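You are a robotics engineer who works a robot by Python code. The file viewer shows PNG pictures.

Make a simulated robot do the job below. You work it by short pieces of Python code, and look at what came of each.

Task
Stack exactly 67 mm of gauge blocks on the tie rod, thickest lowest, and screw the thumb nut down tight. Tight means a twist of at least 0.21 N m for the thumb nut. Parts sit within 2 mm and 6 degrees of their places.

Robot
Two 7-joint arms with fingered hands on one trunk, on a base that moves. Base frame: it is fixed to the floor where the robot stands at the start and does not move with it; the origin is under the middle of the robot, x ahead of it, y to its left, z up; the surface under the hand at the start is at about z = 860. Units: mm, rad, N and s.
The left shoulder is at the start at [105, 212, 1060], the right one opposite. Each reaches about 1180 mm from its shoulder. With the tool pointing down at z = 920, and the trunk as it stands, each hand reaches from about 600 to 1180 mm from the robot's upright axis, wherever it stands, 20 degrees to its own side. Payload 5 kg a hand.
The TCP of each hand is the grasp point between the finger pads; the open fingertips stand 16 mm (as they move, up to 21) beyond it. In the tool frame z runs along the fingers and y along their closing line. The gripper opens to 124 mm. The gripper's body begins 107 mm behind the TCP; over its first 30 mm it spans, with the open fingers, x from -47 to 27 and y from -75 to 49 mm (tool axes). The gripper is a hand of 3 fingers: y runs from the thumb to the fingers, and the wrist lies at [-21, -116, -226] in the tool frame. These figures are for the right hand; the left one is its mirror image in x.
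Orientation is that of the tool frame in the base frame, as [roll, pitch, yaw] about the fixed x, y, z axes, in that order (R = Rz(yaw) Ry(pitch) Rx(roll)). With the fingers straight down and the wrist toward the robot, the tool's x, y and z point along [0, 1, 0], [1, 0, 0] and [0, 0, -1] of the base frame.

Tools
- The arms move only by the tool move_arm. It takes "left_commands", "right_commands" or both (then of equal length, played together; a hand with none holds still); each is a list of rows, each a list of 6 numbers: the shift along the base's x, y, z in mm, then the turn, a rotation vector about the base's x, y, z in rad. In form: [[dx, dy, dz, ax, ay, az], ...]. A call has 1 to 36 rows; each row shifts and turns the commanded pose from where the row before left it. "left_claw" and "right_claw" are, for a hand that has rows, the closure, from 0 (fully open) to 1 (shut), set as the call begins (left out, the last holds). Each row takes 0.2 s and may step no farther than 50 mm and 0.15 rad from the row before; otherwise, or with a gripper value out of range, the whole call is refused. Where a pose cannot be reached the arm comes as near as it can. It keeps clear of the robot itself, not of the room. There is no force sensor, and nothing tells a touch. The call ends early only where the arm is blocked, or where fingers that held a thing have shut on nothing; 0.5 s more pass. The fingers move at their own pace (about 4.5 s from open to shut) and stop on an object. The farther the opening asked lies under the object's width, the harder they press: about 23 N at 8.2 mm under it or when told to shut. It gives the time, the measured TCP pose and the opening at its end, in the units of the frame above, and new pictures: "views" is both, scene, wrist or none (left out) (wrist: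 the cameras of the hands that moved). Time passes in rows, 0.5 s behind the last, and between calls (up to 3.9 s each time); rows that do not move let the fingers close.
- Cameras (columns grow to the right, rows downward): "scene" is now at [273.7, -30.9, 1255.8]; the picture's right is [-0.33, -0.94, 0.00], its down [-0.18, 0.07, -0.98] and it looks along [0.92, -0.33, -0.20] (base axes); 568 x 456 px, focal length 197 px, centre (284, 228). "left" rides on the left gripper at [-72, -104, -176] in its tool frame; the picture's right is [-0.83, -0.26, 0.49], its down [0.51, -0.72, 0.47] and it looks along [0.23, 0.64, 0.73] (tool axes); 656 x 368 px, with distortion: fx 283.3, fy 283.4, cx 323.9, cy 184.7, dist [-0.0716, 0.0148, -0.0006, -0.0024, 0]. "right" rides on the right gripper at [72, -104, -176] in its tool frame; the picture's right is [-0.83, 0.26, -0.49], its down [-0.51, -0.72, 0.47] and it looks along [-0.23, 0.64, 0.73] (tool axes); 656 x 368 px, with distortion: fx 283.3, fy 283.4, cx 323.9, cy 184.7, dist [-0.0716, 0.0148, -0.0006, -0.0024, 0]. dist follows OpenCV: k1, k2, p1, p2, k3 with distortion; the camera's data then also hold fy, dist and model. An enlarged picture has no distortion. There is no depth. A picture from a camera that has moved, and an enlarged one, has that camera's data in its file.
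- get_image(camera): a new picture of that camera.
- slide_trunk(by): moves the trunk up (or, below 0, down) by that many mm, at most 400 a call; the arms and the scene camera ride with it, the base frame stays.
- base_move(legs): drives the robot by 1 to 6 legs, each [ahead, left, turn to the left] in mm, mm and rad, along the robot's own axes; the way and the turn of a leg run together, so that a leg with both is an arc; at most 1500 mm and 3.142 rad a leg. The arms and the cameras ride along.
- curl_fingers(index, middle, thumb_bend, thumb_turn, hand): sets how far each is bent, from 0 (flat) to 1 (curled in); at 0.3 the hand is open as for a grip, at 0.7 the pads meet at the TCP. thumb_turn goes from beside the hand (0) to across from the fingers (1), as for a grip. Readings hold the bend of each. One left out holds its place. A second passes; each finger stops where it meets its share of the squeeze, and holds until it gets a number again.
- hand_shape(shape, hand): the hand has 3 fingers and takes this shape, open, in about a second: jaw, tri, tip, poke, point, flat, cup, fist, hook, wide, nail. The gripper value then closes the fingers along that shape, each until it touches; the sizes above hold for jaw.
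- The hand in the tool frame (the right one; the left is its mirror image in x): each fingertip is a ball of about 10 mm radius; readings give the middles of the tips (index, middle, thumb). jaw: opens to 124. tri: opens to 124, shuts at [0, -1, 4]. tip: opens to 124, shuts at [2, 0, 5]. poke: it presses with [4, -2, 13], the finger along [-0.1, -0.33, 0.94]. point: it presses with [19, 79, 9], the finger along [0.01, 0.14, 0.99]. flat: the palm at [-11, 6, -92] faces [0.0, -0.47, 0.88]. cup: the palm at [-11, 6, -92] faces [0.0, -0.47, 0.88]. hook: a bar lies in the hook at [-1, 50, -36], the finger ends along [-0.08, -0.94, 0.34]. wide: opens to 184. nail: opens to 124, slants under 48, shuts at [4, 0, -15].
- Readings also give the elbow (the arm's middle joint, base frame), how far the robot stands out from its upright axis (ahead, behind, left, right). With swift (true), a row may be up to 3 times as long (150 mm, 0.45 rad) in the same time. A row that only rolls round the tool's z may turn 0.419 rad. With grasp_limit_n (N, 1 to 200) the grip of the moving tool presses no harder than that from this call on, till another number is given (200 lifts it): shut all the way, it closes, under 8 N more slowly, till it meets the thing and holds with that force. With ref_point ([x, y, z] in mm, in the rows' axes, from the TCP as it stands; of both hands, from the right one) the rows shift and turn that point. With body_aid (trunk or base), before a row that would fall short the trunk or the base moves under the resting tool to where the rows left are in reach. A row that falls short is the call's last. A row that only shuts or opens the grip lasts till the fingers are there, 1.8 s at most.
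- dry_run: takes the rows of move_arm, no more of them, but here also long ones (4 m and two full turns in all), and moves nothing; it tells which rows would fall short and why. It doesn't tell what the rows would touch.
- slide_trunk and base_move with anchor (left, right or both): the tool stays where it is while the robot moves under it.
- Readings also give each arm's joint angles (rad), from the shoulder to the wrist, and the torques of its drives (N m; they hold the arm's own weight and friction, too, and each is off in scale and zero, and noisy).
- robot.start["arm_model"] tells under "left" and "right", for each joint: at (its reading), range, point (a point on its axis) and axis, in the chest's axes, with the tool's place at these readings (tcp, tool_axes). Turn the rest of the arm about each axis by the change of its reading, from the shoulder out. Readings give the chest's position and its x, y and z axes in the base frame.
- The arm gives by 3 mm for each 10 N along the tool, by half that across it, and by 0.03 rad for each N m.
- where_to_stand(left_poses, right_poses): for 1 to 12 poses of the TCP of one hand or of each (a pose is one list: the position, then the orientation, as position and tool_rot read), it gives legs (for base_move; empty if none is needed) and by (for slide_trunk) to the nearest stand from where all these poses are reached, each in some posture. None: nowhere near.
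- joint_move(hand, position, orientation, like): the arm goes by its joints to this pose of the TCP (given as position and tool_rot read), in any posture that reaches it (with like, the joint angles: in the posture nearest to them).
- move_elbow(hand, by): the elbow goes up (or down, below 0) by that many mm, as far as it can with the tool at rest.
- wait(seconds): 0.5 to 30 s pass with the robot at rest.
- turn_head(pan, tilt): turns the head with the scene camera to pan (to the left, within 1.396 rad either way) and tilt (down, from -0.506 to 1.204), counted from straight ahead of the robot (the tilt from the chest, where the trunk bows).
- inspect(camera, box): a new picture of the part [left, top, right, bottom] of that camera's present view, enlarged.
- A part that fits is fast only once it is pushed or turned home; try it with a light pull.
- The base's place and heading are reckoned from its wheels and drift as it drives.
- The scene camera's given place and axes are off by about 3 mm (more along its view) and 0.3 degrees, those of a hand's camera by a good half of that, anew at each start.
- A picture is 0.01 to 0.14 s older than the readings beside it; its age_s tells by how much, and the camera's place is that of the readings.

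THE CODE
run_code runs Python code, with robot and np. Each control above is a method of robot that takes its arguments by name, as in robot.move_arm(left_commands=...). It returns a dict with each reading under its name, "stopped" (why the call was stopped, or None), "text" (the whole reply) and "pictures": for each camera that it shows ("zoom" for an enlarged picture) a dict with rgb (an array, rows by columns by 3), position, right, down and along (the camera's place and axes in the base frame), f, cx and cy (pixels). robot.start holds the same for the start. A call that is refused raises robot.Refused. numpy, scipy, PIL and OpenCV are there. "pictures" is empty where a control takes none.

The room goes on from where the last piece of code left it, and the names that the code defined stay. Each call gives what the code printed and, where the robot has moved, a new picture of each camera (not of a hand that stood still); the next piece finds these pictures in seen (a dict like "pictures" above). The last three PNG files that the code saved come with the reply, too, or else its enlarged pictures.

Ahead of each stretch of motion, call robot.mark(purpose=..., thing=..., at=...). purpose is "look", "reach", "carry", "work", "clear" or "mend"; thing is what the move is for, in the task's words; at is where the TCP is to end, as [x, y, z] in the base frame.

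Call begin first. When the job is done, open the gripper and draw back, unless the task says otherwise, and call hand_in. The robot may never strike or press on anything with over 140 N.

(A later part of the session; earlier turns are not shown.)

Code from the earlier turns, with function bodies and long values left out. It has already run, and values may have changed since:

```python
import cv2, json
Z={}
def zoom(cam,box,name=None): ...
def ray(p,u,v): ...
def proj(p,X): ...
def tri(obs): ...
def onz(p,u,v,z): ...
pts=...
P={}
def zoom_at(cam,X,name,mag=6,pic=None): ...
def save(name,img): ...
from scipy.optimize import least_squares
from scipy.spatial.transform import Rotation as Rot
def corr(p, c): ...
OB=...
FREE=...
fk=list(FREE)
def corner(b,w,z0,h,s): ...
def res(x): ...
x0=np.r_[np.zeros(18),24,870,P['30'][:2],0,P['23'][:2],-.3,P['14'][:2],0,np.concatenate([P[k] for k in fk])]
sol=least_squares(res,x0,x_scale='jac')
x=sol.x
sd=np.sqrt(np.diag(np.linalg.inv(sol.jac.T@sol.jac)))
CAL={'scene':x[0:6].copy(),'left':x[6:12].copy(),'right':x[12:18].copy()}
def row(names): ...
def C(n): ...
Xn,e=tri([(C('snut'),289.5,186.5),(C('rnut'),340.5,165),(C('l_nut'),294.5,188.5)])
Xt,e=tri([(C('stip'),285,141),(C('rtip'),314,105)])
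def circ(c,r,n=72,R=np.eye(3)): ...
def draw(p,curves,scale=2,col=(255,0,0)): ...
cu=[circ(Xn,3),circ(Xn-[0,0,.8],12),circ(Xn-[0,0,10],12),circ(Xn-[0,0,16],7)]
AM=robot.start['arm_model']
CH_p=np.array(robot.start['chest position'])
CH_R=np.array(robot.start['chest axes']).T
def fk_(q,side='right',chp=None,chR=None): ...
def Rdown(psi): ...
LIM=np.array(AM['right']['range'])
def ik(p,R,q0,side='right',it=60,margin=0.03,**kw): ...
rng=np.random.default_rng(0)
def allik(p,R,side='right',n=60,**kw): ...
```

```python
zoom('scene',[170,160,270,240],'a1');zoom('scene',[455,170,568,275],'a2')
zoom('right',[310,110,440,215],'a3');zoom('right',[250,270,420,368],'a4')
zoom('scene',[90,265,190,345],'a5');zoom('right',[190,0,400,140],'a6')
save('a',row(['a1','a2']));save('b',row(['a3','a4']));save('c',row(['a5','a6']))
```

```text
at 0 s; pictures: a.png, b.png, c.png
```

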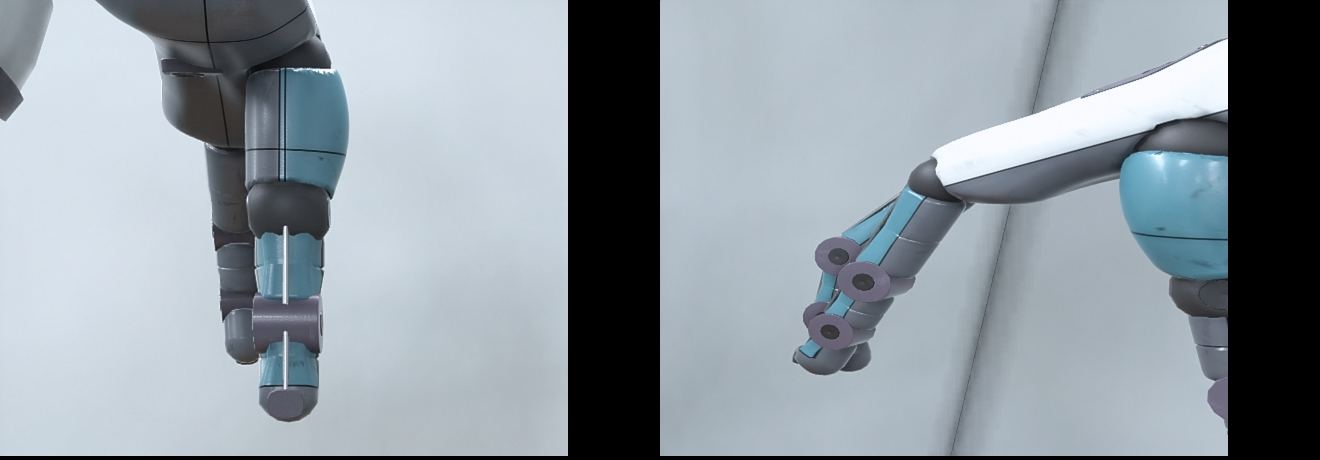

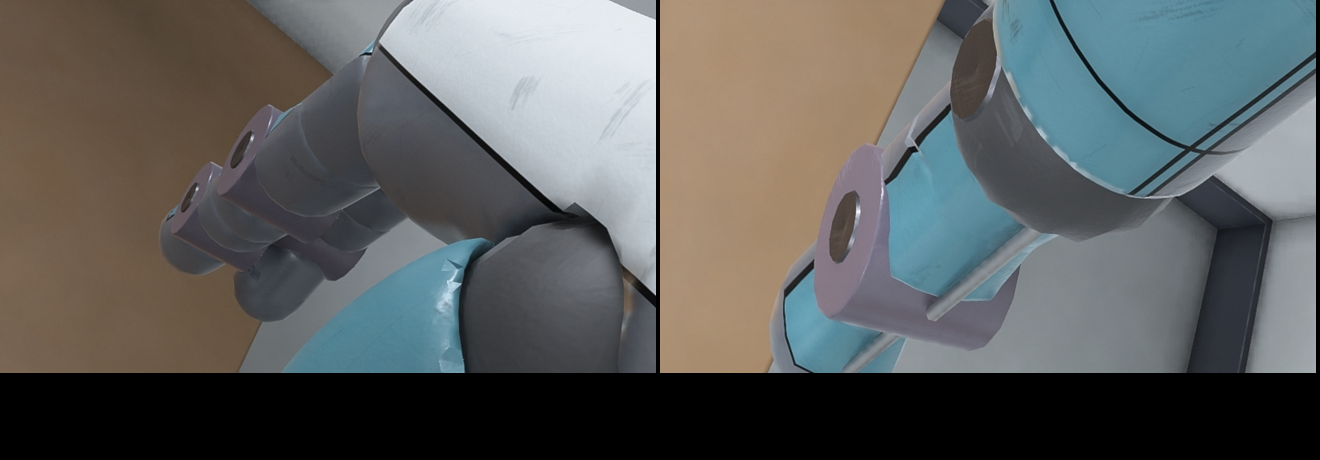

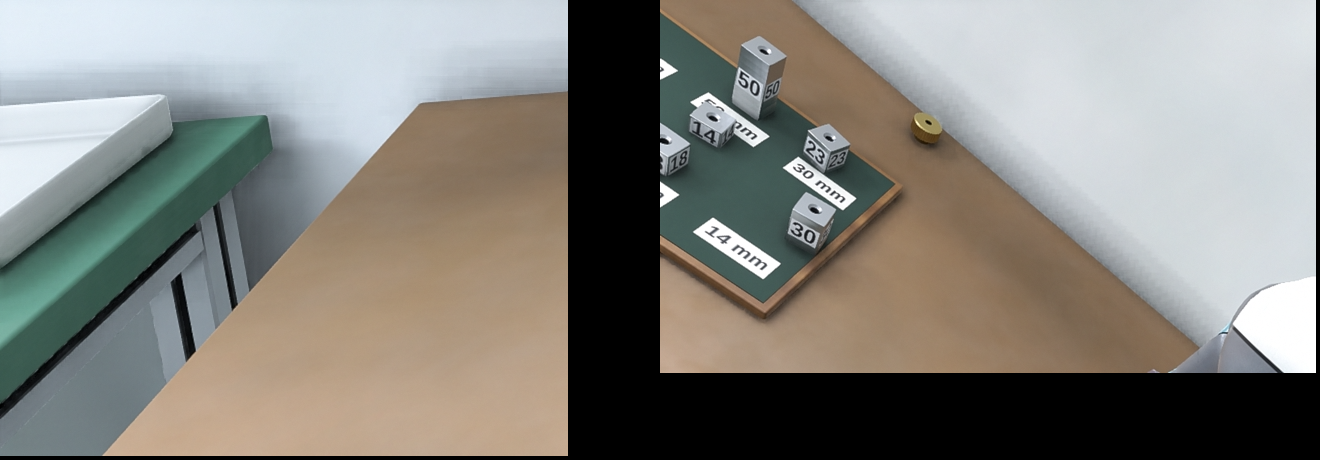

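```python
nrm=np.array([np.cos(-.1745),np.sin(-.1745),0])
a4=corr(Z['a4'],CAL['right'])
for uv in [(556,229),(520,200),(280,25)]:
    X=onz(a4,*uv,0);print(X,(X-Xn)@nrm)
X=onz(C('rnut'),188,0,855);print('edge',(X-Xn)@nrm)
for nm,p,psi in [('30',[817,-410,885],1.67),('23',[910,-376,882],1.31),('14',[860,-306,882],1.67),('rod',[591,-349,990],1.39),('rodlow',[591,-349,905],1.39)]:
    print(nm)
    for q in allik(p,Rdown(psi),n=50): print(q,fk_(q)[2][3])
```

```text
[  864.871 -1630.855     0.   ] 40.25988982107755
[  879.78  -1559.714     0.   ] 42.59080754323106
[  951.081 -1109.493     0.   ] 34.643886720615576
edge 36.48913459068101
30
[ 2.775  0.094  2.521  1.16  -2.167 -1.589 -2.465] [ 524.352 -277.179 1283.715]
[ 1.763  0.734 -0.489  1.16   1.595 -1.973 -1.294] [ 447.029 -519.407  925.826]
[ 1.907  0.861 -0.854  1.16   1.84  -1.801 -1.321] [ 427.897 -556.622  979.262]
[-0.548  2.243  1.024  1.16   2.534 -1.416 -1.59 ] [ 411.53  -566.976 1159.174]
[-0.375  2.348  0.641  1.16   2.808 -1.339 -1.743] [ 419.892 -537.713 1217.046]
[ 2.593 -0.076  2.116  1.16   1.353  1.836  0.569] [ 558.712 -205.964 1215.552]
[2.777 0.096 2.525 1.16  0.97  1.587 0.678] [ 523.925 -278.187 1284.22 ]
[ 1.804  0.782 -0.609  1.16  -1.46   1.912  1.843] [ 439.753 -534.115  943.016]
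[ 2.765  0.796 -2.495  1.16  -0.338  1.34   1.401] [ 419.763 -538.208 1216.28 ]
[ 2.038  0.915 -1.115  1.16  -1.154  1.7    1.784] [ 419.315 -571.128 1017.248]
[ 2.371  0.947 -1.709  1.16  -0.843  1.518  1.667] [ 410.379 -579.163 1100.627]
[-0.901  2.193  1.66   1.16  -0.962  1.582  1.718] [ 412.309 -579.618 1068.861]
[-1.095  2.224  2.01   1.16  -1.145  1.694  1.782] [ 418.891 -571.761 1019.565]
[-0.467  2.281  0.857  1.16  -0.496  1.379  1.491] [ 414.158 -556.745 1184.179]
[-0.343  2.381  0.555  1.16  -0.261  1.327  1.356] [ 423.197 -527.756 1230.247]
[-0.26   2.536  0.231  1.16   0.048  1.307  1.171] [ 441.222 -477.349 1275.82 ]
23
[ 2.679  0.072  2.503  0.98  -1.956 -1.467 -2.073] [ 544.714 -267.432 1243.489]
[ 2.409  0.798 -1.835  0.98   2.358 -1.291 -1.248] [ 459.327 -529.668 1117.352]
[ 2.205  0.805 -1.406  0.98   2.062 -1.415 -1.154] [ 462.021 -531.683 1059.444]
[-0.748  2.342  1.339  0.979  2.335 -1.3   -1.239] [ 459.315 -530.431 1112.906]
[-1.059  2.364  2.     0.979  1.884 -1.504 -1.115] [ 466.763 -524.156 1024.043]
[-0.499  2.449  0.748  0.98   2.814 -1.177 -1.442] [ 465.951 -498.466 1192.392]
[ 2.262 -0.129  1.525  0.979  2.141  1.965  1.115] [ 583.323 -185.59  1079.988]
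[ 2.611 -0.002  2.305  0.979  1.383  1.572  1.038] [ 557.011 -236.909 1218.537]
[ 1.896  0.667 -0.661  0.98  -1.605  1.695  2.053] [ 482.545 -490.031  961.52 ]
[ 2.215  0.806 -1.427  0.98  -1.065  1.408  1.984] [ 461.773 -531.958 1062.35 ]
[-0.888  2.334  1.633  0.979 -1.01   1.382  1.969] [ 460.846 -532.733 1073.373]
[-0.531  2.425  0.837  0.979 -0.408  1.19   1.737] [ 464.029 -505.893 1180.742]
[-0.421  2.536  0.49   0.979 -0.072  1.154  1.576] [ 474.082 -470.217 1224.452]
14
[ 2.422 -0.265  1.833  1.128 -1.427 -1.977 -2.43 ] [ 568.127 -119.7   1143.9  ]
[ 2.603 -0.18   2.202  1.128 -1.746 -1.765 -2.426] [ 554.681 -154.309 1216.817]
[ 1.818  0.595 -0.561  1.128  1.549 -1.898 -1.215] [ 490.405 -463.796  927.455]
[-0.849  2.345  1.555  1.127  2.229 -1.472 -1.355] [ 464.014 -528.543 1084.543]
[-0.58   2.401  1.029  1.127  2.585 -1.326 -1.518] [ 463.54  -511.776 1166.826]
[-0.449  2.484  0.727  1.127  2.832 -1.267 -1.65 ] [ 467.746 -485.144 1214.029]
[ 2.562 -0.207  2.112  1.127  1.473  1.817  0.708] [ 558.625 -143.219 1200.029]
[ 2.692 -0.1    2.414  1.127  1.207  1.641  0.75 ] [ 543.87  -187.475 1252.244]
[ 1.786  0.546 -0.45   1.128 -1.685  1.958  1.922] [ 495.876 -446.453  912.546]
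[ 1.906  0.682 -0.803  1.128 -1.412  1.776  1.918] [ 480.558 -493.239  963.04 ]
[ 2.638  0.7   -2.281  1.128 -0.424  1.29   1.554] [ 465.433 -498.698 1193.317]
[ 2.168  0.788 -1.351  1.128 -1.058  1.551  1.839] [ 466.908 -525.889 1048.064]
[ 2.365  0.792 -1.724  1.128 -0.826  1.43   1.751] [ 463.098 -527.267 1105.881]
[-0.519  2.433  0.896  1.127 -0.452  1.297  1.569] [ 464.942 -501.778 1187.816]
[-0.4    2.536  0.589  1.127 -0.182  1.25   1.42 ] [ 471.127 -467.72  1234.696]
rod
[ 1.424  0.887 -0.034  1.966  1.811 -1.977 -0.505] [ 341.421 -581.76   868.17 ]
[ 1.525  1.167 -0.334  1.966  1.967 -1.687 -0.603] [ 278.528 -646.878  958.496]
[ 2.919  1.377 -2.005  1.966  2.253 -1.303 -0.831] [ 209.777 -674.727 1128.635]
[-1.122  1.779  2.151  1.966  2.121 -1.456 -0.721] [ 234.204 -673.459 1053.957]
[ 0.284  1.885  0.517  1.966  2.407 -1.169 -0.965] [ 193.277 -661.143 1202.862]
[ 1.819  1.324 -0.751  1.966 -1.061  1.511  2.453] [ 244.096 -669.558 1029.427]
[-1.122  1.779  2.151  1.966 -1.02   1.456  2.421] [ 234.263 -673.442 1053.909]
[ 0.394  1.968  0.346  1.966 -0.641  1.107  2.093] [ 187.83  -648.052 1241.663]
[ 0.498  2.378 -0.057  1.966 -0.116  0.939  1.608] [ 193.588 -543.962 1395.064]
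rodlow
[ 2.843 -0.352  2.094  2.013 -1.81  -1.723 -2.822] [ 489.778  -75.627 1312.439]
[ 1.222  1.054 -0.112  2.012  1.813 -1.716 -0.656] [ 263.875 -625.464  877.655]
[ 2.828  1.411 -2.077  2.013  2.182 -1.18  -0.898] [ 202.904 -678.854 1107.294]
[-0.512  1.718  1.284  2.012  2.154 -1.21  -0.877] [ 204.565 -679.73  1092.562]
[-1.057  1.719  1.88   2.012  2.092 -1.282 -0.829] [ 209.688 -679.676 1056.991]
[ 0.385  2.229 -0.001  2.013  2.831 -0.822 -1.456] [ 217.031 -590.078 1333.269]
[ 2.873 -0.335  2.127  2.012  1.313  1.689  0.329] [ 484.364  -82.821 1324.174]
[ 1.214  1.008 -0.072  2.013 -1.354  1.765  2.497] [ 271.84  -614.746  861.547]
[ 1.65   1.376 -0.771  2.013 -1.113  1.364  2.358] [ 217.159 -676.048 1018.552]
[ 2.936  1.399 -2.198  2.013 -0.941  1.162  2.23 ] [ 202.039 -677.994 1116.766]
[ 2.103  1.423 -1.282  2.013 -1.048  1.279  2.311] [ 209.525 -679.729 1058.251]
[-1.121  1.723  1.951  2.012 -1.057  1.292  2.318] [ 210.515 -679.431 1052.426]
[ 0.054  1.793  0.637  2.012 -0.876  1.101  2.177] [ 199.804 -673.493 1148.737]
[ 0.282  1.917  0.319  2.013 -0.734  0.994  2.058] [ 199.331 -657.769 1209.442]
[ 0.345  2.532 -0.192  2.012  0.187  0.802  1.234] [ 256.454 -491.25  1419.772]
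at 0 s; pictures: none, as the robot has not moved
```

```python
def pose(p,psi): return list(map(float,p))+[float(np.pi),0.,float((np.pi/2+psi+np.pi)%(2*np.pi)-np.pi)]
allp=[pose([817,-410,885],1.67),pose([910,-376,882],1.31),pose([860,-306,882],1.67),pose([591,-349,1000],1.39),pose([591,-349,905],1.39)]
print(robot.where_to_stand(right_poses=allp)['text'])
for psi in [.6,.8,1.0,1.2,1.39]:
    print(psi,robot.where_to_stand(right_poses=allp+[pose([1038,-419,870],psi),pose([1038,-419,930],psi)])['text'])
print(robot.dry_run(right_commands=[[337,205,-130,0,0,1.67],[0,0,-88,0,0,0],[0,0,60,0,0,0],[-226,61,60,0,0,-.28],[0,0,-100,0,0,0],[0,0,60,0,0,0]]+[[0,0,0,0,0,.3]]*18)['text'])
print(robot.dry_run(right_commands=[[337,205,-130,0,0,1.67],[0,0,-88,0,0,0],[0,0,60,0,0,0],[-226,61,60,0,0,-.28],[0,0,-100,0,0,0],[0,0,60,0,0,0]]+[[0,0,0,0,0,-.15]]*18)['text'])
```

```text
legs: [[75.0, -75.0, 0.0]]
by: 0.0
0.6 legs: [[150.0, -75.0, 0.0]]
by: 0.0
0.8 legs: [[150.0, -150.0, 0.0]]
by: 0.0
1.0 legs: [[225.0, 0.0, 0.0]]
by: 0.0
1.2 legs: [[300.0, 75.0, 0.0]]
by: 0.0
1.39 legs: [[300.0, 75.0, 0.0]]
by: 0.0
every row is in reach
right fingertips at the last pose, as now bent (base frame): [[649.0, -307.0, 960.0], [662.0, -328.0, 959.0], [529.0, -384.0, 962.0]]
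right hand would fall short: row 14, 15, 16, 17, 18, 19, 20, 21, 22, 23, 24 (row 14: joint 2, 7 at its end (1 is at the shoulder); short by 2.0 mm and 0.105 rad; another posture of the arm reaches the last pose; with body_aid the robot looks for a place from which the rows are in reach)
right fingertips at the last pose, as now bent (base frame): [[619.0, -415.0, 960.0], [595.0, -423.0, 959.0], [573.0, -279.0, 962.0]]
at 0 s; pictures: scene
```

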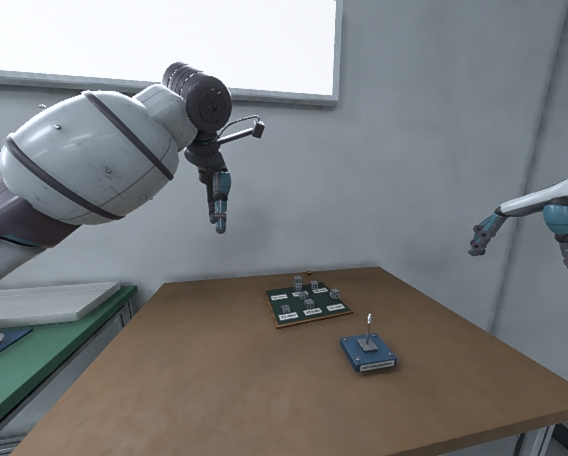

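```python
def Rof(r): return Rot.from_euler('xyz',r).as_matrix()
cmd={'p':np.array(robot.start['right_position'],float),'R':Rof(robot.start['right_tool_rot'])}
def dry(wps):
    p,R=cmd['p'],cmd['R'];rows=[]
    for q,S in wps:
        if np.isscalar(S):S=Rdown(S)
        q=np.array(q,float);rows.append(list(q-p)+list(Rot.from_matrix(S@R.T).as_rotvec()));p,R=q,S
    return robot.dry_run(right_commands=[[float(a) for a in r] for r in rows])['text']
seq=[([817,-410,950],1.67),([817,-410,882],1.67),([591,-349,1000],1.39),([591,-349,905],1.39),([591,-349,1000],1.39),([910,-376,950],1.31),([910,-376,878],1.31),([591,-349,1000],1.39),([860,-306,950],1.67),([860,-306,878],1.67),([591,-349,1000],1.39)]
print(dry(seq))
for psi in [0,.2,.4,.6,.8,1.0,1.2]:
    print(psi,dry(seq+[([1030,-419,920],psi),([1038,-419,868],psi)]))
```

```text
every row is in reach
right fingertips at the last pose, as now bent (base frame): [[596.0, -277.0, 995.0], [620.0, -281.0, 994.0], [579.0, -419.0, 997.0]]
0 right hand would fall short: row 12, 13 (row 12: joint 2, 7 at its end (1 is at the shoulder); short by 46.0 mm and 0.157 rad; another posture of the arm reaches the last pose; with body_aid the robot looks for a place from which the rows are in reach)
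right fingertips at the last pose, as now bent (base frame): [[1110.0, -410.0, 863.0], [1111.0, -435.0, 862.0], [967.0, -418.0, 865.0]]
0.2 every row is in reach
right fingertips at the last pose, as now bent (base frame): [[1106.0, -396.0, 863.0], [1112.0, -420.0, 862.0], [968.0, -433.0, 865.0]]
0.4 every row is in reach
right fingertips at the last pose, as now bent (base frame): [[1101.0, -383.0, 863.0], [1111.0, -405.0, 862.0], [972.0, -447.0, 865.0]]
0.6 every row is in reach
right fingertips at the last pose, as now bent (base frame): [[1092.0, -371.0, 863.0], [1107.0, -391.0, 862.0], [979.0, -459.0, 865.0]]
0.8 right hand would fall short: row 12, 13 (row 12: joint 2 at its end (1 is at the shoulder); short by 9.0 mm and 0.017 rad; another posture of the arm reaches the last pose; with body_aid the robot looks for a place from which the rows are in reach)
right fingertips at the last pose, as now bent (base frame): [[1082.0, -361.0, 863.0], [1100.0, -378.0, 862.0], [988.0, -470.0, 865.0]]
1.0 right hand would fall short: row 12, 13 (row 12: joint 2 at its end (1 is at the shoulder); short by 39.0 mm and 0.035 rad; the last pose is in reach with the trunk moved by -150.0 mm; with body_aid the robot looks for a place from which the rows are in reach)
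right fingertips at the last pose, as now bent (base frame): [[1069.0, -354.0, 863.0], [1091.0, -367.0, 862.0], [1000.0, -479.0, 865.0]]
1.2 right hand would fall short: row 12, 13 (row 12: joint 2 at its end (1 is at the shoulder); short by 57.0 mm and 0.017 rad; no clear posture reaches the last pose from here; it does with the base 100.0 mm ahead and 0.0 to the left and the trunk moved by -150.0; it does with the tool turned by [-0.192, -0.489, 0.0] rad about the base axes; with body_aid the robot looks for a place from which the rows are in reach)
right fingertips at the last pose, as now bent (base frame): [[1056.0, -349.0, 863.0], [1080.0, -357.0, 862.0], [1012.0, -486.0, 865.0]]
at 0 s; pictures: scene
```

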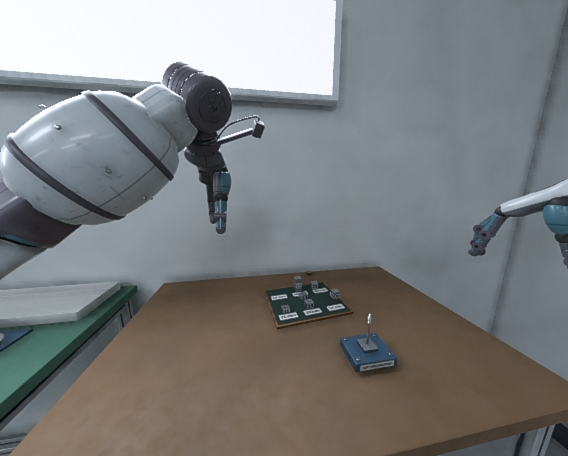

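```python
from scipy.spatial.transform import Slerp
LOG=[]
def psi_of(R): return np.arctan2(R[1,1],R[0,1])
def show(r):
    R=Rof(r['right_tool_rot'])
    print('t',r['clock'],'stop',r['stopped'],'pos',r['right_position'],'err',np.array(r['right_position'])-cmd['p'],'roterr',Rot.from_matrix(R@cmd['R'].T).as_rotvec(),'psi',round(psi_of(R),3))
    print('  open',r['right_opening'],'bend',r['right_bend'],'tips',r['right_fingertips'])
    print('  q',r['right_joint angles'],'tau',r['right_joint torques'],'chest',r['chest position'])
def send(poses,claw=None,quiet=False,**kw):
    global last
    p,R=cmd['p'],cmd['R'];rows=[]
    for q,S in poses:
        rows.append([float(a) for a in list(q-p)+list(Rot.from_matrix(S@R.T).as_rotvec())]);p,R=q,S
    if claw is not None: kw['right_claw']=float(claw)
    r=robot.move_arm(right_commands=rows,**kw)
    cmd['p'],cmd['R']=np.array(p,float),R
    last=r;LOG.append({k:v for k,v in r.items() if k!='pictures'})
    if not quiet or r['stopped']: show(r)
    if r['stopped']: print(r['text'])
    return r
def path(ctrl,Rend=None,step=40,rstep=.13,n=None,rot_span=(0,1)):
    # Bezier through control points from the commanded pose, eased
    c=np.array([cmd['p']]+[np.array(a,float) for a in ctrl])
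    if Rend is None:Rend=cmd['R']
    if np.isscalar(Rend):Rend=Rdown(Rend)
    t=np.linspace(0,1,400);B=np.repeat(c[None],400,0)
    while B.shape[1]>1:B=B[:,:-1]*(1-t)[:,None,None]+B[:,1:]*t[:,None,None]
    B=B[:,0];L=np.r_[0,np.cumsum(np.linalg.norm(np.diff(B,axis=0),axis=1))]+t*1e-6
    rv=Rot.from_matrix(Rend@cmd['R'].T).as_rotvec()
    for m in ([n] if n else range(1,37)):
        w=np.minimum(1,np.minimum(np.arange(1,m+1),np.arange(m,0,-1))/2.5);s=np.cumsum(w)/w.sum()
        sr=np.clip((s-rot_span[0])/(rot_span[1]-rot_span[0]),0,1)
        if np.diff(np.r_[0,s]).max()*L[-1]<=step and np.diff(np.r_[0,sr]).max()*np.linalg.norm(rv)<=rstep:break
    return [(np.array([np.interp(a*L[-1],L,B[:,i]) for i in range(3)]),Rot.from_rotvec(rv*b).as_matrix()@cmd['R']) for a,b in zip(s,sr)]
def hold(n): return [(cmd['p'].copy(),cmd['R'])]*n
def mark(p,t,at): robot.mark(purpose=p,thing=t,at=[round(float(a),1) for a in at])
psi=np.radians(95.7)
g=np.array([816.8,-410.2,880])+3.5*Rdown(psi)[:,0]
mark('reach','30 mm gauge block',g)
r=send(path([g+[-30,-20,170],g+[0,0,50]],psi),claw=0.58)
```

```text
t 3.5 stop None pos [814.1, -410.8, 928.0] err [ 0.783 -0.252 -2.   ] roterr [ 0.002 -0.001 -0.004] psi 1.666
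  open 51.0 bend [0.53, 0.53, 0.54, 1.0] tips [[7.9, 36.3, 5.8], [-15.6, 35.7, 4.6], [0.0, -36.4, 3.0]]
  q [-0.286, 2.381, 0.559, 1.155, -0.265, 1.375, 1.395] tau [60.67, 16.98, 15.04, -11.54, 0.94, 0.07, 0.39] chest [88.8, 0.1, 1073.0]
at 4 s; pictures: scene, right
```

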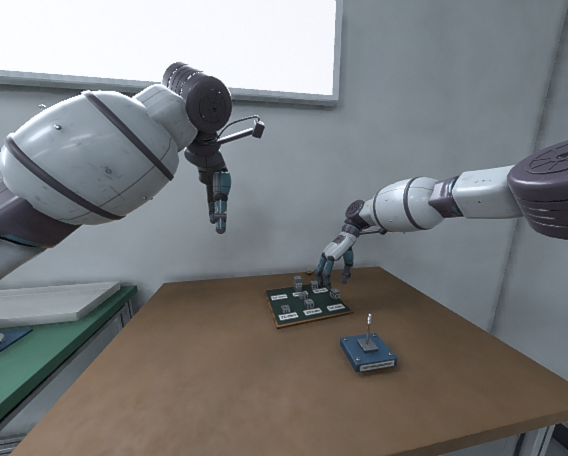

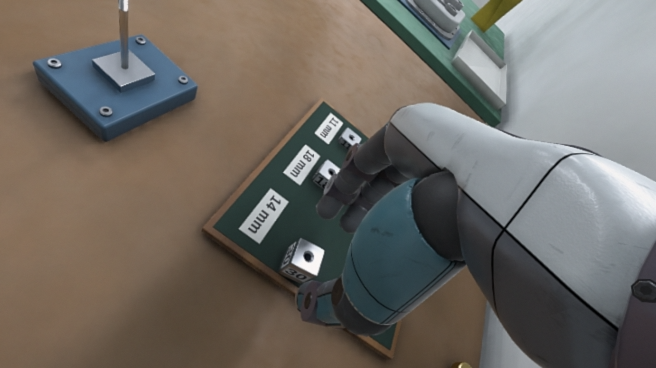

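```python
BL={k:x[20+3*i:23+3*i].copy() for i,k in enumerate(['30','23','14'])};Z0=x[19];W=x[18]
def boxc(b,z0,h,w=24.1):
    sq=[(1,1),(1,-1),(-1,-1),(-1,1),(1,1)]
    return [np.array([corner(b,w,z0,h,(*s,t)) for s in sq]) for t in (0,1)]+[np.array([corner(b,w,z0,h,(*s,t)) for t in (0,1)]) for s in sq[:4]]+[circ([b[0],b[1],z0+h],5)]
def tips_w(r): 
    return np.array(r['right_position'])+np.array(r['right_fingertips'])@Rof(r['right_tool_rot']).T
def balls(p,r,rad=10):
    out=[]
    for c in tips_w(r):
        d=c-p['position'];d/=np.linalg.norm(d);a=np.cross(d,[0,0,1]);a/=np.linalg.norm(a)
        out.append(circ(c,rad,R=np.stack([a,np.cross(d,a),d],1)))
    return out
zoom_at('right',[817,-410,882],'r30b',mag=5)
zoom_at('right',[591,-349,900],'rfixb',mag=4)
zoom_at('scene',[817,-410,930],'s30b',mag=5.5)
save('a',draw(C('r30b'),boxc(BL['30'],Z0,30)))
PL=np.array([x[29+3*fk.index(k):32+3*fk.index(k)] for k in ['c1','c2','c3','c4','c1']])
save('b',draw(C('rfixb'),[PL,circ([*Xt[:2],885],3)]))
save('c',draw(C('s30b'),boxc(BL['30'],Z0,30)+balls(C('s30b'),last)))
```

```text
at 4 s; pictures: a.png, b.png, c.png
```

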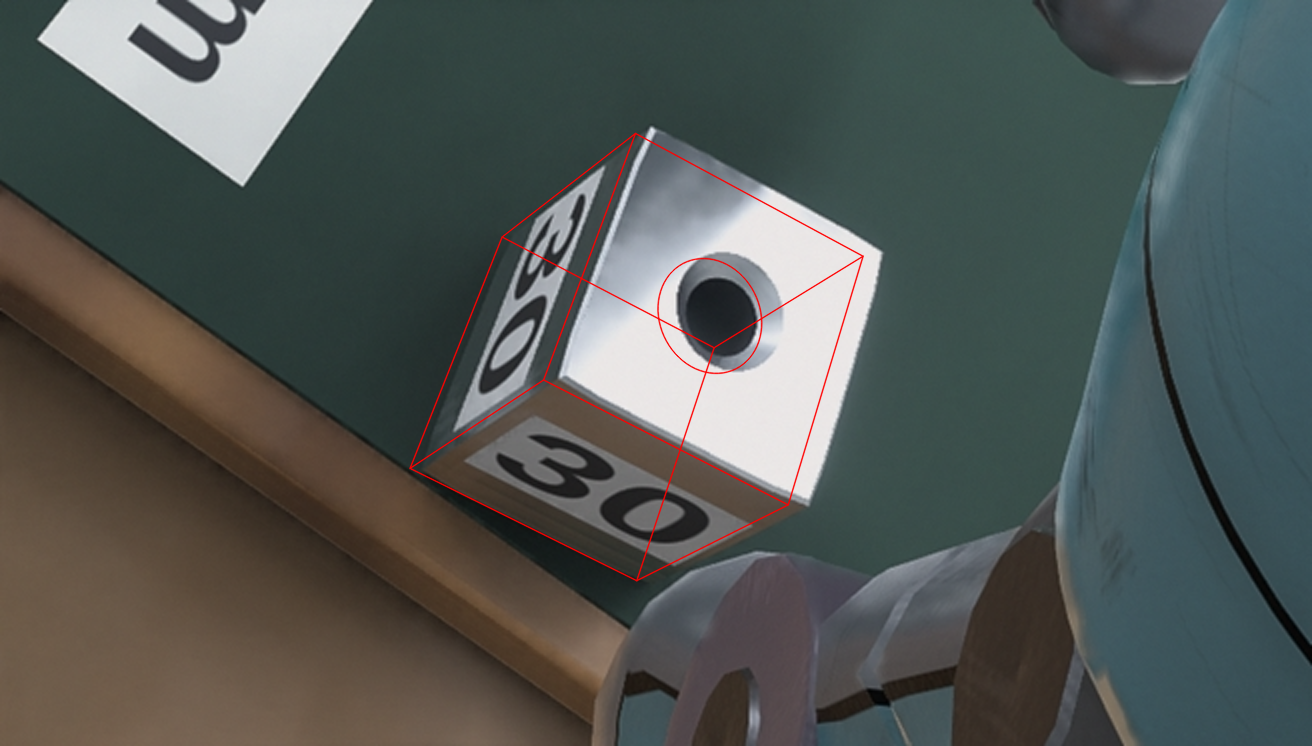

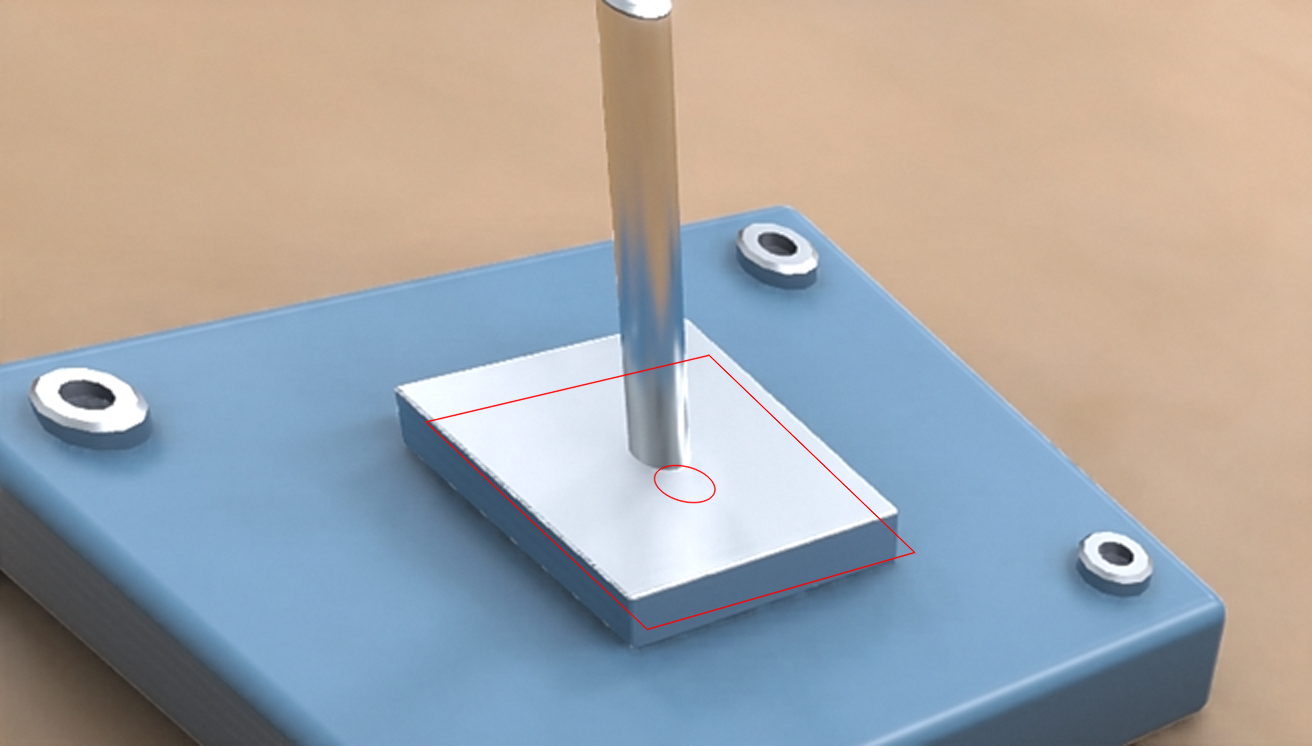

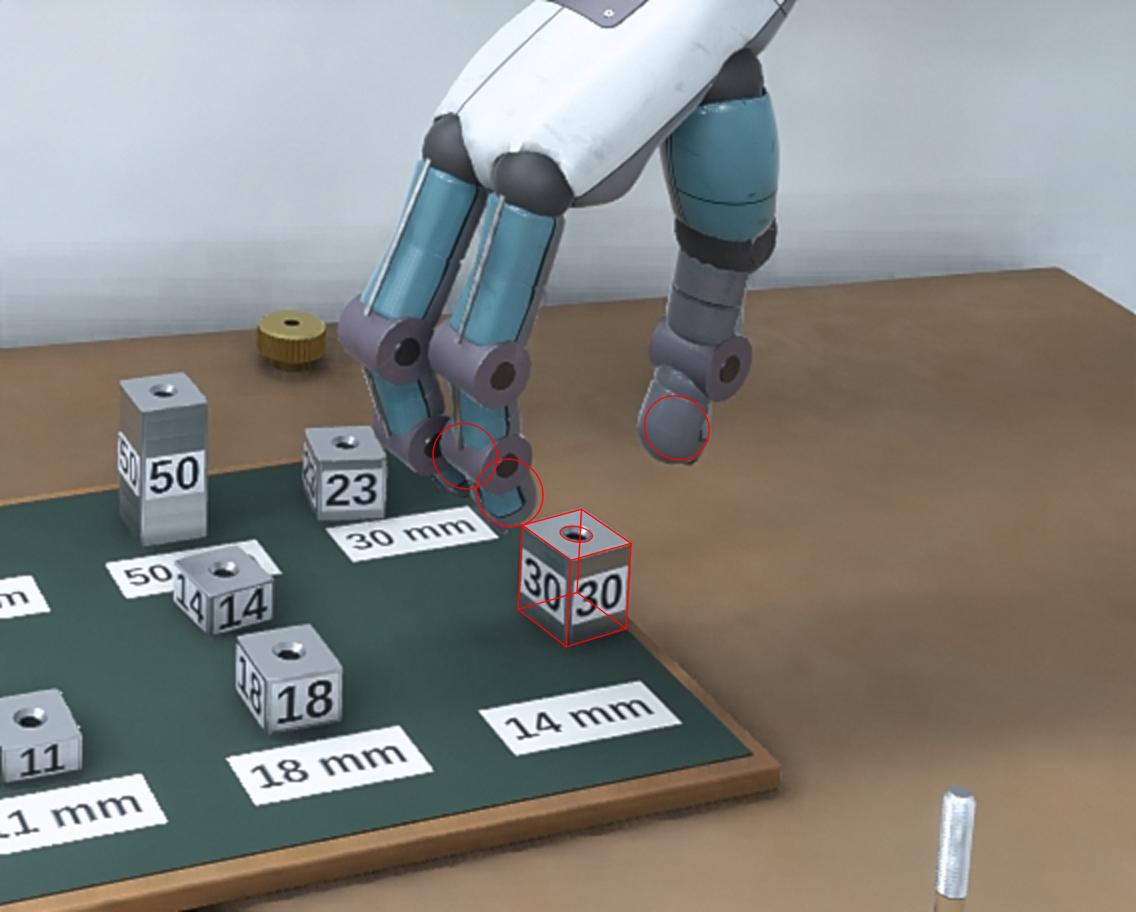

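```python
OBS=[] # (picture name, view id, object, key, u, v, sigma)
for n,o in OB.items():
    for s,uv in o.items(): OBS.append((n,n[0]+'0',n[1:],s,*uv,1.3))
for k in ['18','50','11']:
    for n,u,v in FREE[k]: OBS.append((n,n[0]+'0',k,None,u,v,1.3))
for k,s in zip(['c1','c2','c3','c4'],[(1,1,0),(-1,1,0),(-1,-1,0),(1,-1,0)]):
    for n,u,v in FREE[k]: OBS.append((n,n[0]+'0','plat',s,u,v,1.3))
OBS+=[('snut','s0','nut',None,289.5,186.5,1.5),('rnut','r0','nut',None,340.5,165,1.5),('l_nut','l0','nut',None,294.5,188.5,1.5),('stip','s0','tip',None,285,141,1.3),('rtip','r0','tip',None,314,105,2)]
for s,uv in {(-1,1,1):(651,126),(1,1,1):(883,252),(1,-1,1):(809,505),(-1,-1,1):(560,377),(0,0,1):(730,312)}.items(): OBS.append(('r30b','r1','30',s,uv[0]/2,uv[1]/2,1.))
for s,uv in {(1,1,0):(898,512),(-1,1,0):(690,319),(-1,-1,0):(395,389),(1,-1,0):(633,600)}.items(): OBS.append(('rfixb','r1','plat',s,uv[0]/2,uv[1]/2,1.))
V={'cs':CAL['scene'].copy(),'cl':CAL['left'].copy(),'cr':CAL['right'].copy(),'wz':np.array([W,Z0]),'30':BL['30'],'23':BL['23'],'14':BL['14'],'rod':np.array([591.2,-349.2,-.18,35,885,965.2]),'nut':Xn.copy()}
for k in ['18','50','11']:V[k]=x[29+3*fk.index(k):32+3*fk.index(k)].copy()
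POSE={} # view id -> reading, for things held in the hand
def point(V,ob,s,view):
    if ob in('30','23','14'): return corner(V[ob],*V['wz'],float(ob),s)
    if ob=='plat': return corner(V['rod'],V['rod'][3],V['rod'][4],0,s)
    if ob=='tip': return V['rod'][[0,1,5]]
    if ob[0]=='h': # held thing: s is a point in its own frame
        r=POSE[view[1:]];h=V[ob]
        return np.array(r['right_position'])+Rof(r['right_tool_rot'])@(h[:3]+Rot.from_rotvec(h[3:]).apply(s))
    return V[ob]
def bundle(verbose=True):
    global V
    for o in OBS:
        if 'v'+o[1] not in V: V['v'+o[1]]=np.zeros(6)
    ks=list(V);ix=np.cumsum([0]+[len(V[k]) for k in ks])
    un=lambda y:{k:y[ix[i]:ix[i+1]] for i,k in enumerate(ks)}
    def f(y):
        U=un(y);r=[];cache={}
        for n,view,ob,s,u,v,sg in OBS:
            if n not in cache: cache[n]=corr(Z[n],U['c'+n[0]]+U['v'+view])
            r+=list((proj(cache[n],point(U,ob,s,view))-[u,v])/sg)
        r+=list(U['cs']/[2.5,2.5,4,.004,.004,.004])+list(U['cl']/[1.4,1.4,2,.0025,.0025,.0025])+list(U['cr']/[1.4,1.4,2,.0025,.0025,.0025])
        for k in ks:
            if k[0]=='v': r+=list(U[k]/(np.array([.2,.2,.2,.0006,.0006,.0006])*(.5 if k[1]=='s' else 1)))
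        return np.array(r)
    so=least_squares(f,np.concatenate([V[k] for k in ks]),x_scale='jac')
    V={k:v.copy() for k,v in un(so.x).items()};SD=un(np.sqrt(np.diag(np.linalg.pinv(so.jac.T@so.jac))))
    CAL.update(scene=V['cs'],left=V['cl'],right=V['cr'])
    print('rms',np.sqrt(np.mean(so.fun**2)))
    for i,o in enumerate(OBS):
        if np.abs(so.fun[2*i:2*i+2]).max()>3:print('  big',o,so.fun[2*i:2*i+2])
    if verbose:
        for k in ks:
            if k[0]!='v':print(k,V[k],SD[k])
bundle()
```

```text
rms 1.1785989821027962
  big ('s30', 's0', '30', (-1, 1, 0), 285, 337, 1.3) [-3.348 -0.026]
  big ('s23', 's0', '23', (-1, 1, 1), 252, 203, 1.3) [ 4.188 -1.104]
  big ('l23', 'l0', '23', (1, 1, 0), 193, 215, 1.3) [0.104 4.393]
  big ('r23', 'r0', '23', (-1, -1, 1), 345, 225, 1.3) [ 3.645 -4.626]
  big ('r23', 'r0', '23', (-1, 1, 1), 275, 157, 1.3) [ 0.804 -4.848]
  big ('r23', 'r0', '23', (1, -1, 0), 393, 263, 1.3) [-1.913  4.878]
  big ('s14', 's0', '14', (-1, 1, 0), 270, 265, 1.3) [-3.53   0.208]
  big ('r14', 'r0', '14', (-1, 1, 0), 260, 212, 1.3) [-3.032  0.798]
cs [ 1.935  2.882  3.672 -0.004 -0.004  0.004] [1.052 1.336 1.156 0.001 0.002 0.001]
cl [-0.038 -2.362 -2.905  0.001 -0.003  0.001] [0.99  0.933 1.153 0.002 0.002 0.002]
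cr [-0.402  0.973  1.516  0.002 -0.001  0.003] [0.726 0.873 1.058 0.001 0.001 0.001]
wz [ 23.648 867.974] [0.083 1.456]
30 [ 815.199 -410.581    0.098] [0.69  0.547 0.003]
23 [ 907.503 -376.897   -0.263] [0.905 0.659 0.004]
14 [ 858.543 -307.218    0.1  ] [0.786 0.601 0.004]
rod [ 590.88  -350.999   -0.174   34.157  889.178  968.383] [0.369 0.296 0.004 0.163 1.352 1.282]
nut [1034.787 -419.157  876.71 ] [1.354 0.881 1.569]
18 [ 802.834 -303.152  886.912] [0.899 0.69  1.601]
50 [ 914.836 -309.973  918.289] [1.283 0.828 1.622]
11 [ 807.207 -222.575  879.307] [0.943 0.75  1.612]
at 4 s; pictures: none, as the robot has not moved
```

```python
g=np.array([811.1,-410.7,890.5])
mark('reach','30 mm gauge block',g)
r=send(path([g],1.672,step=14),claw=0.66)
r=send(hold(1),claw=1.0,grasp_limit_n=15)
zoom_at('right',[815,-410,885],'r30c',mag=5)
zoom_at('scene',[815,-410,895],'s30c',mag=12)
zoom_at('left',[815,-410,885],'l30c',mag=6)
for f,n in zip('abc',['r30c','s30c','l30c']): save(f,draw(C(n),boxc(V['30'],V['wz'][1],30)))
```

```text
t 4.8 stop None pos [812.1, -410.7, 888.7] err [ 1.   0.  -1.8] roterr [ 0.002  0.    -0.004] psi 1.668
  open 42.9 bend [0.57, 0.57, 0.56, 1.0] tips [[8.3, 31.0, 4.6], [-15.2, 31.2, 4.2], [0.2, -31.8, 3.2]]
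  q [-0.333, 2.363, 0.571, 1.18, -0.284, 1.326, 1.377] tau [60.97, 15.6, 14.95, -11.67, 0.96, 0.13, 0.3] chest [88.8, 0.1, 1073.2]
t 6.7 stop None pos [812.2, -410.7, 888.9] err [ 1.1  0.  -1.6] roterr [ 0.004  0.    -0.006] psi 1.666
  open 21.3 bend [0.64, 0.64, 0.63, 1.0] tips [[9.4, 18.7, 4.6], [-16.6, 19.1, 5.4], [-0.1, -19.8, 3.1]]
  q [-0.333, 2.361, 0.571, 1.18, -0.284, 1.326, 1.377] tau [59.51, 16.72, 15.62, -11.77, 0.92, 0.22, 0.39] chest [88.8, 0.1, 1073.2]
at 7 s; pictures: scene, right, a.png, b.png, c.png
```

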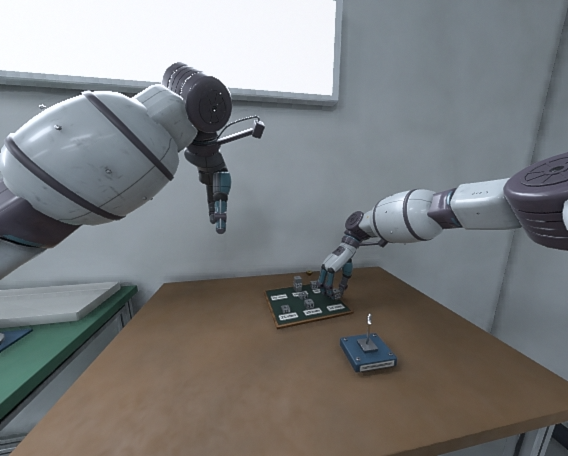

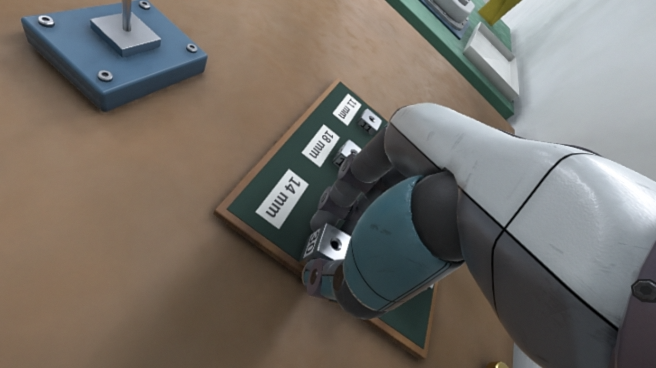

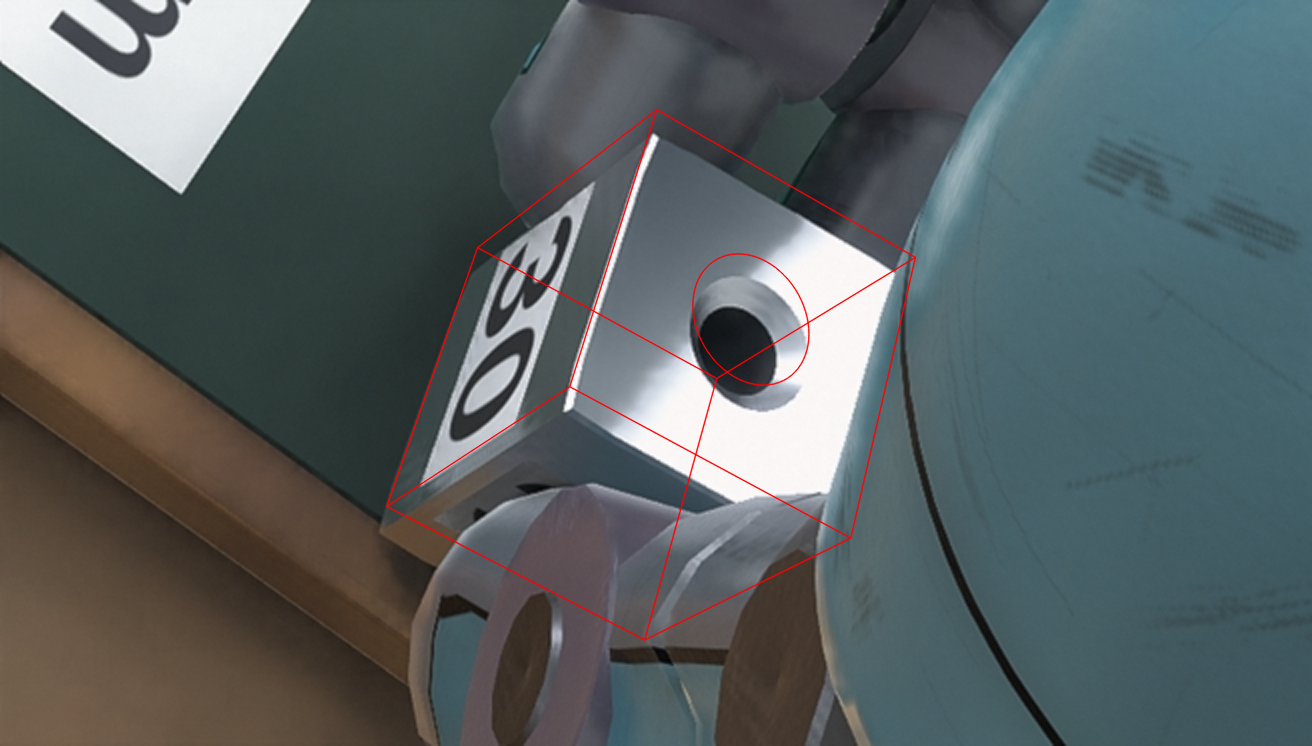

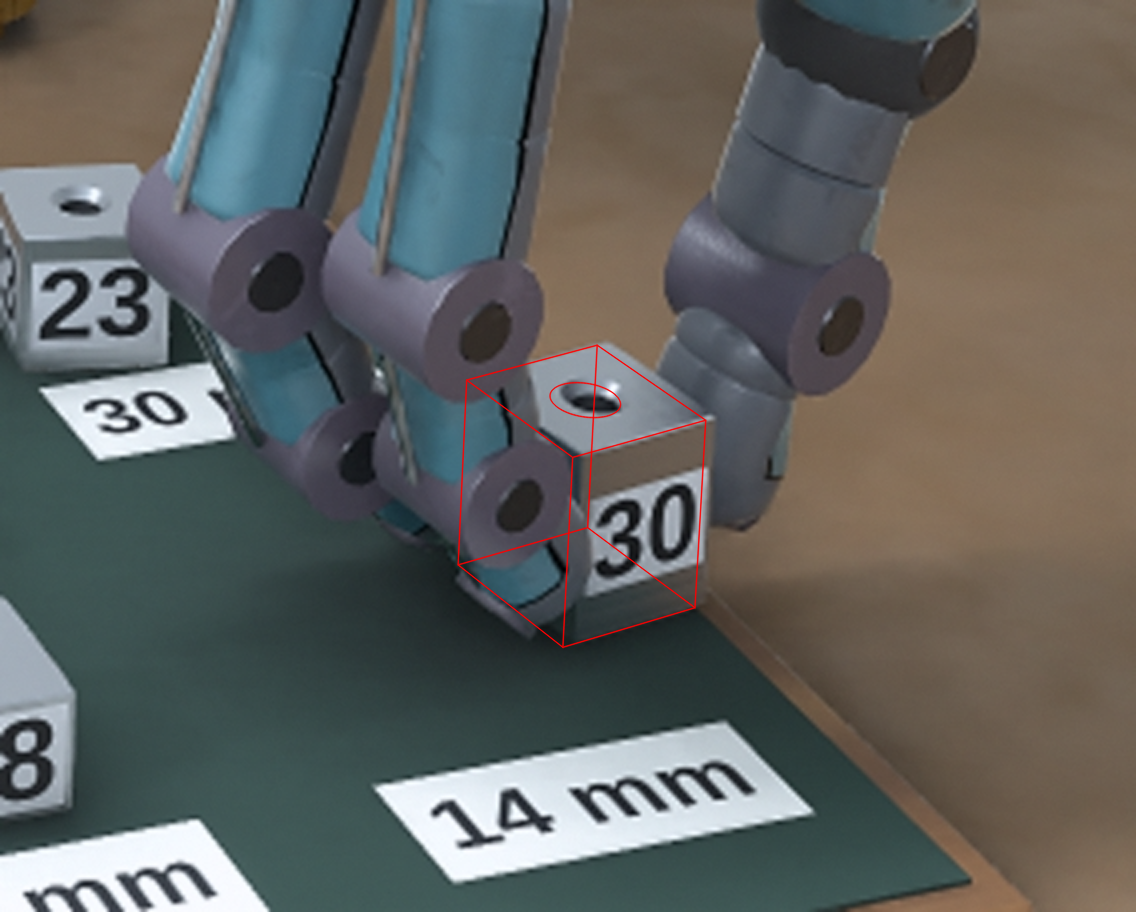

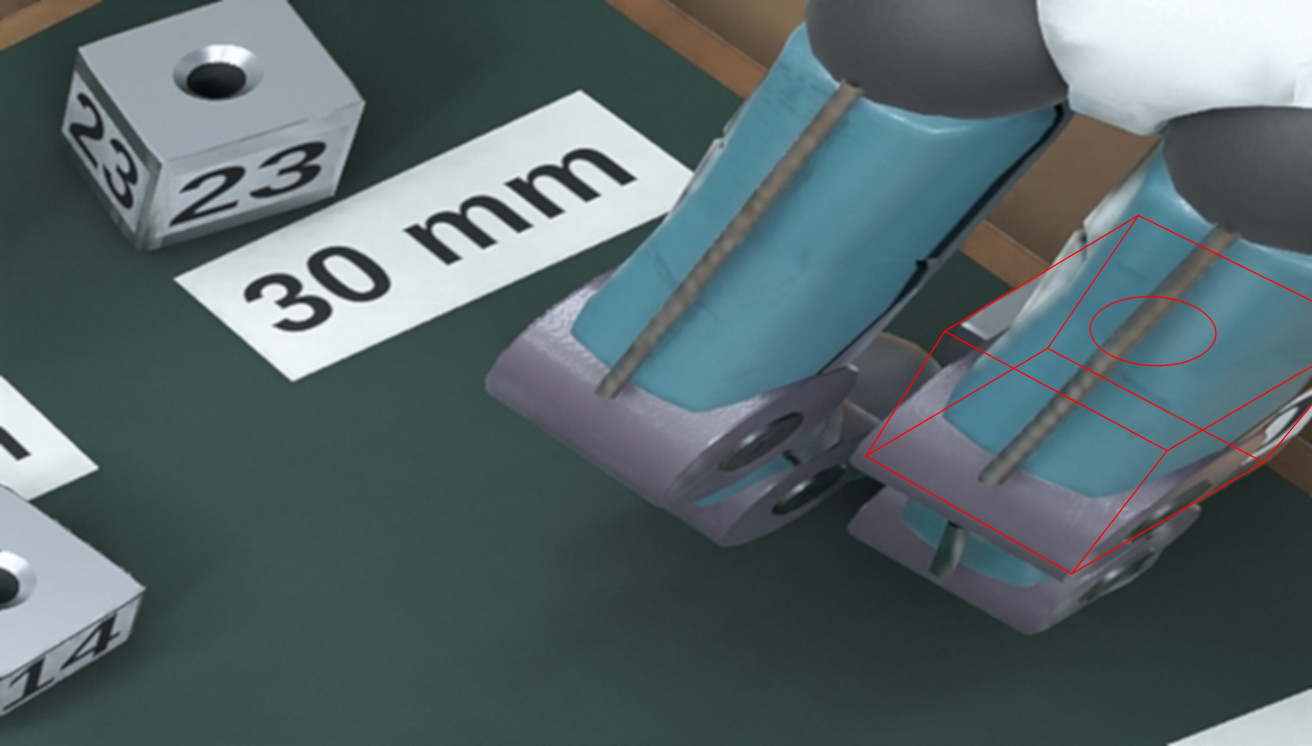

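```python
POSE['2']=LOG[-1]
mark('carry','30 mm gauge block',[588,-348.7,910.5])
r=send(path([[811,-411,1000],[640,-360,1040],[587.7,-348.7,1001]],1.399,step=32))
POSE['3']=LOG[-1]
zoom_at('right',[591,-351,995],'r30d',mag=5)
zoom_at('right',[591,-351,900],'rfixd',mag=5)
zoom_at('scene',[591,-351,985],'s30d',mag=10)
HB=np.array([-3.2,-1.8,21,0,0,0.])
def heldc(h,ht,r,w=24.1):
    R=Rof(r['right_tool_rot']);p=np.array(r['right_position'])
    return [p+(h[:3]+Rot.from_rotvec(h[3:]).apply(c*[1,1,-1]))@R.T for c in boxc([0,0,0],0,ht,w)]
def rodc():
    v=V['rod'];return [circ([v[0],v[1],v[4]],3),circ([v[0],v[1],v[5]],2),circ([v[0],v[1],v[5]-1.5],3),circ([v[0],v[1],v[5]-23],3),boxc(v,v[4],0,v[3])[0]]
for f,n in zip('abc',['r30d','rfixd','s30d']): save(f,draw(C(n),heldc(HB,30,last)+rodc()))
```

```text
t 9.3 stop None pos [589.7, -347.5, 1000.5] err [ 2.   1.2 -0.5] roterr [ 0.006  0.004 -0.003] psi 1.396
  open 21.0 bend [0.64, 0.64, 0.63, 1.0] tips [[9.4, 18.7, 4.6], [-15.6, 18.4, 4.5], [-0.1, -19.8, 3.1]]
  q [0.471, 2.072, 0.215, 1.96, -0.51, 1.065, 1.986] tau [31.61, 30.46, 18.61, -9.33, 1.17, -0.31, 0.42] chest [88.8, -0.0, 1072.8]
at 9 s; pictures: scene, right, a.png, b.png, c.png
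```

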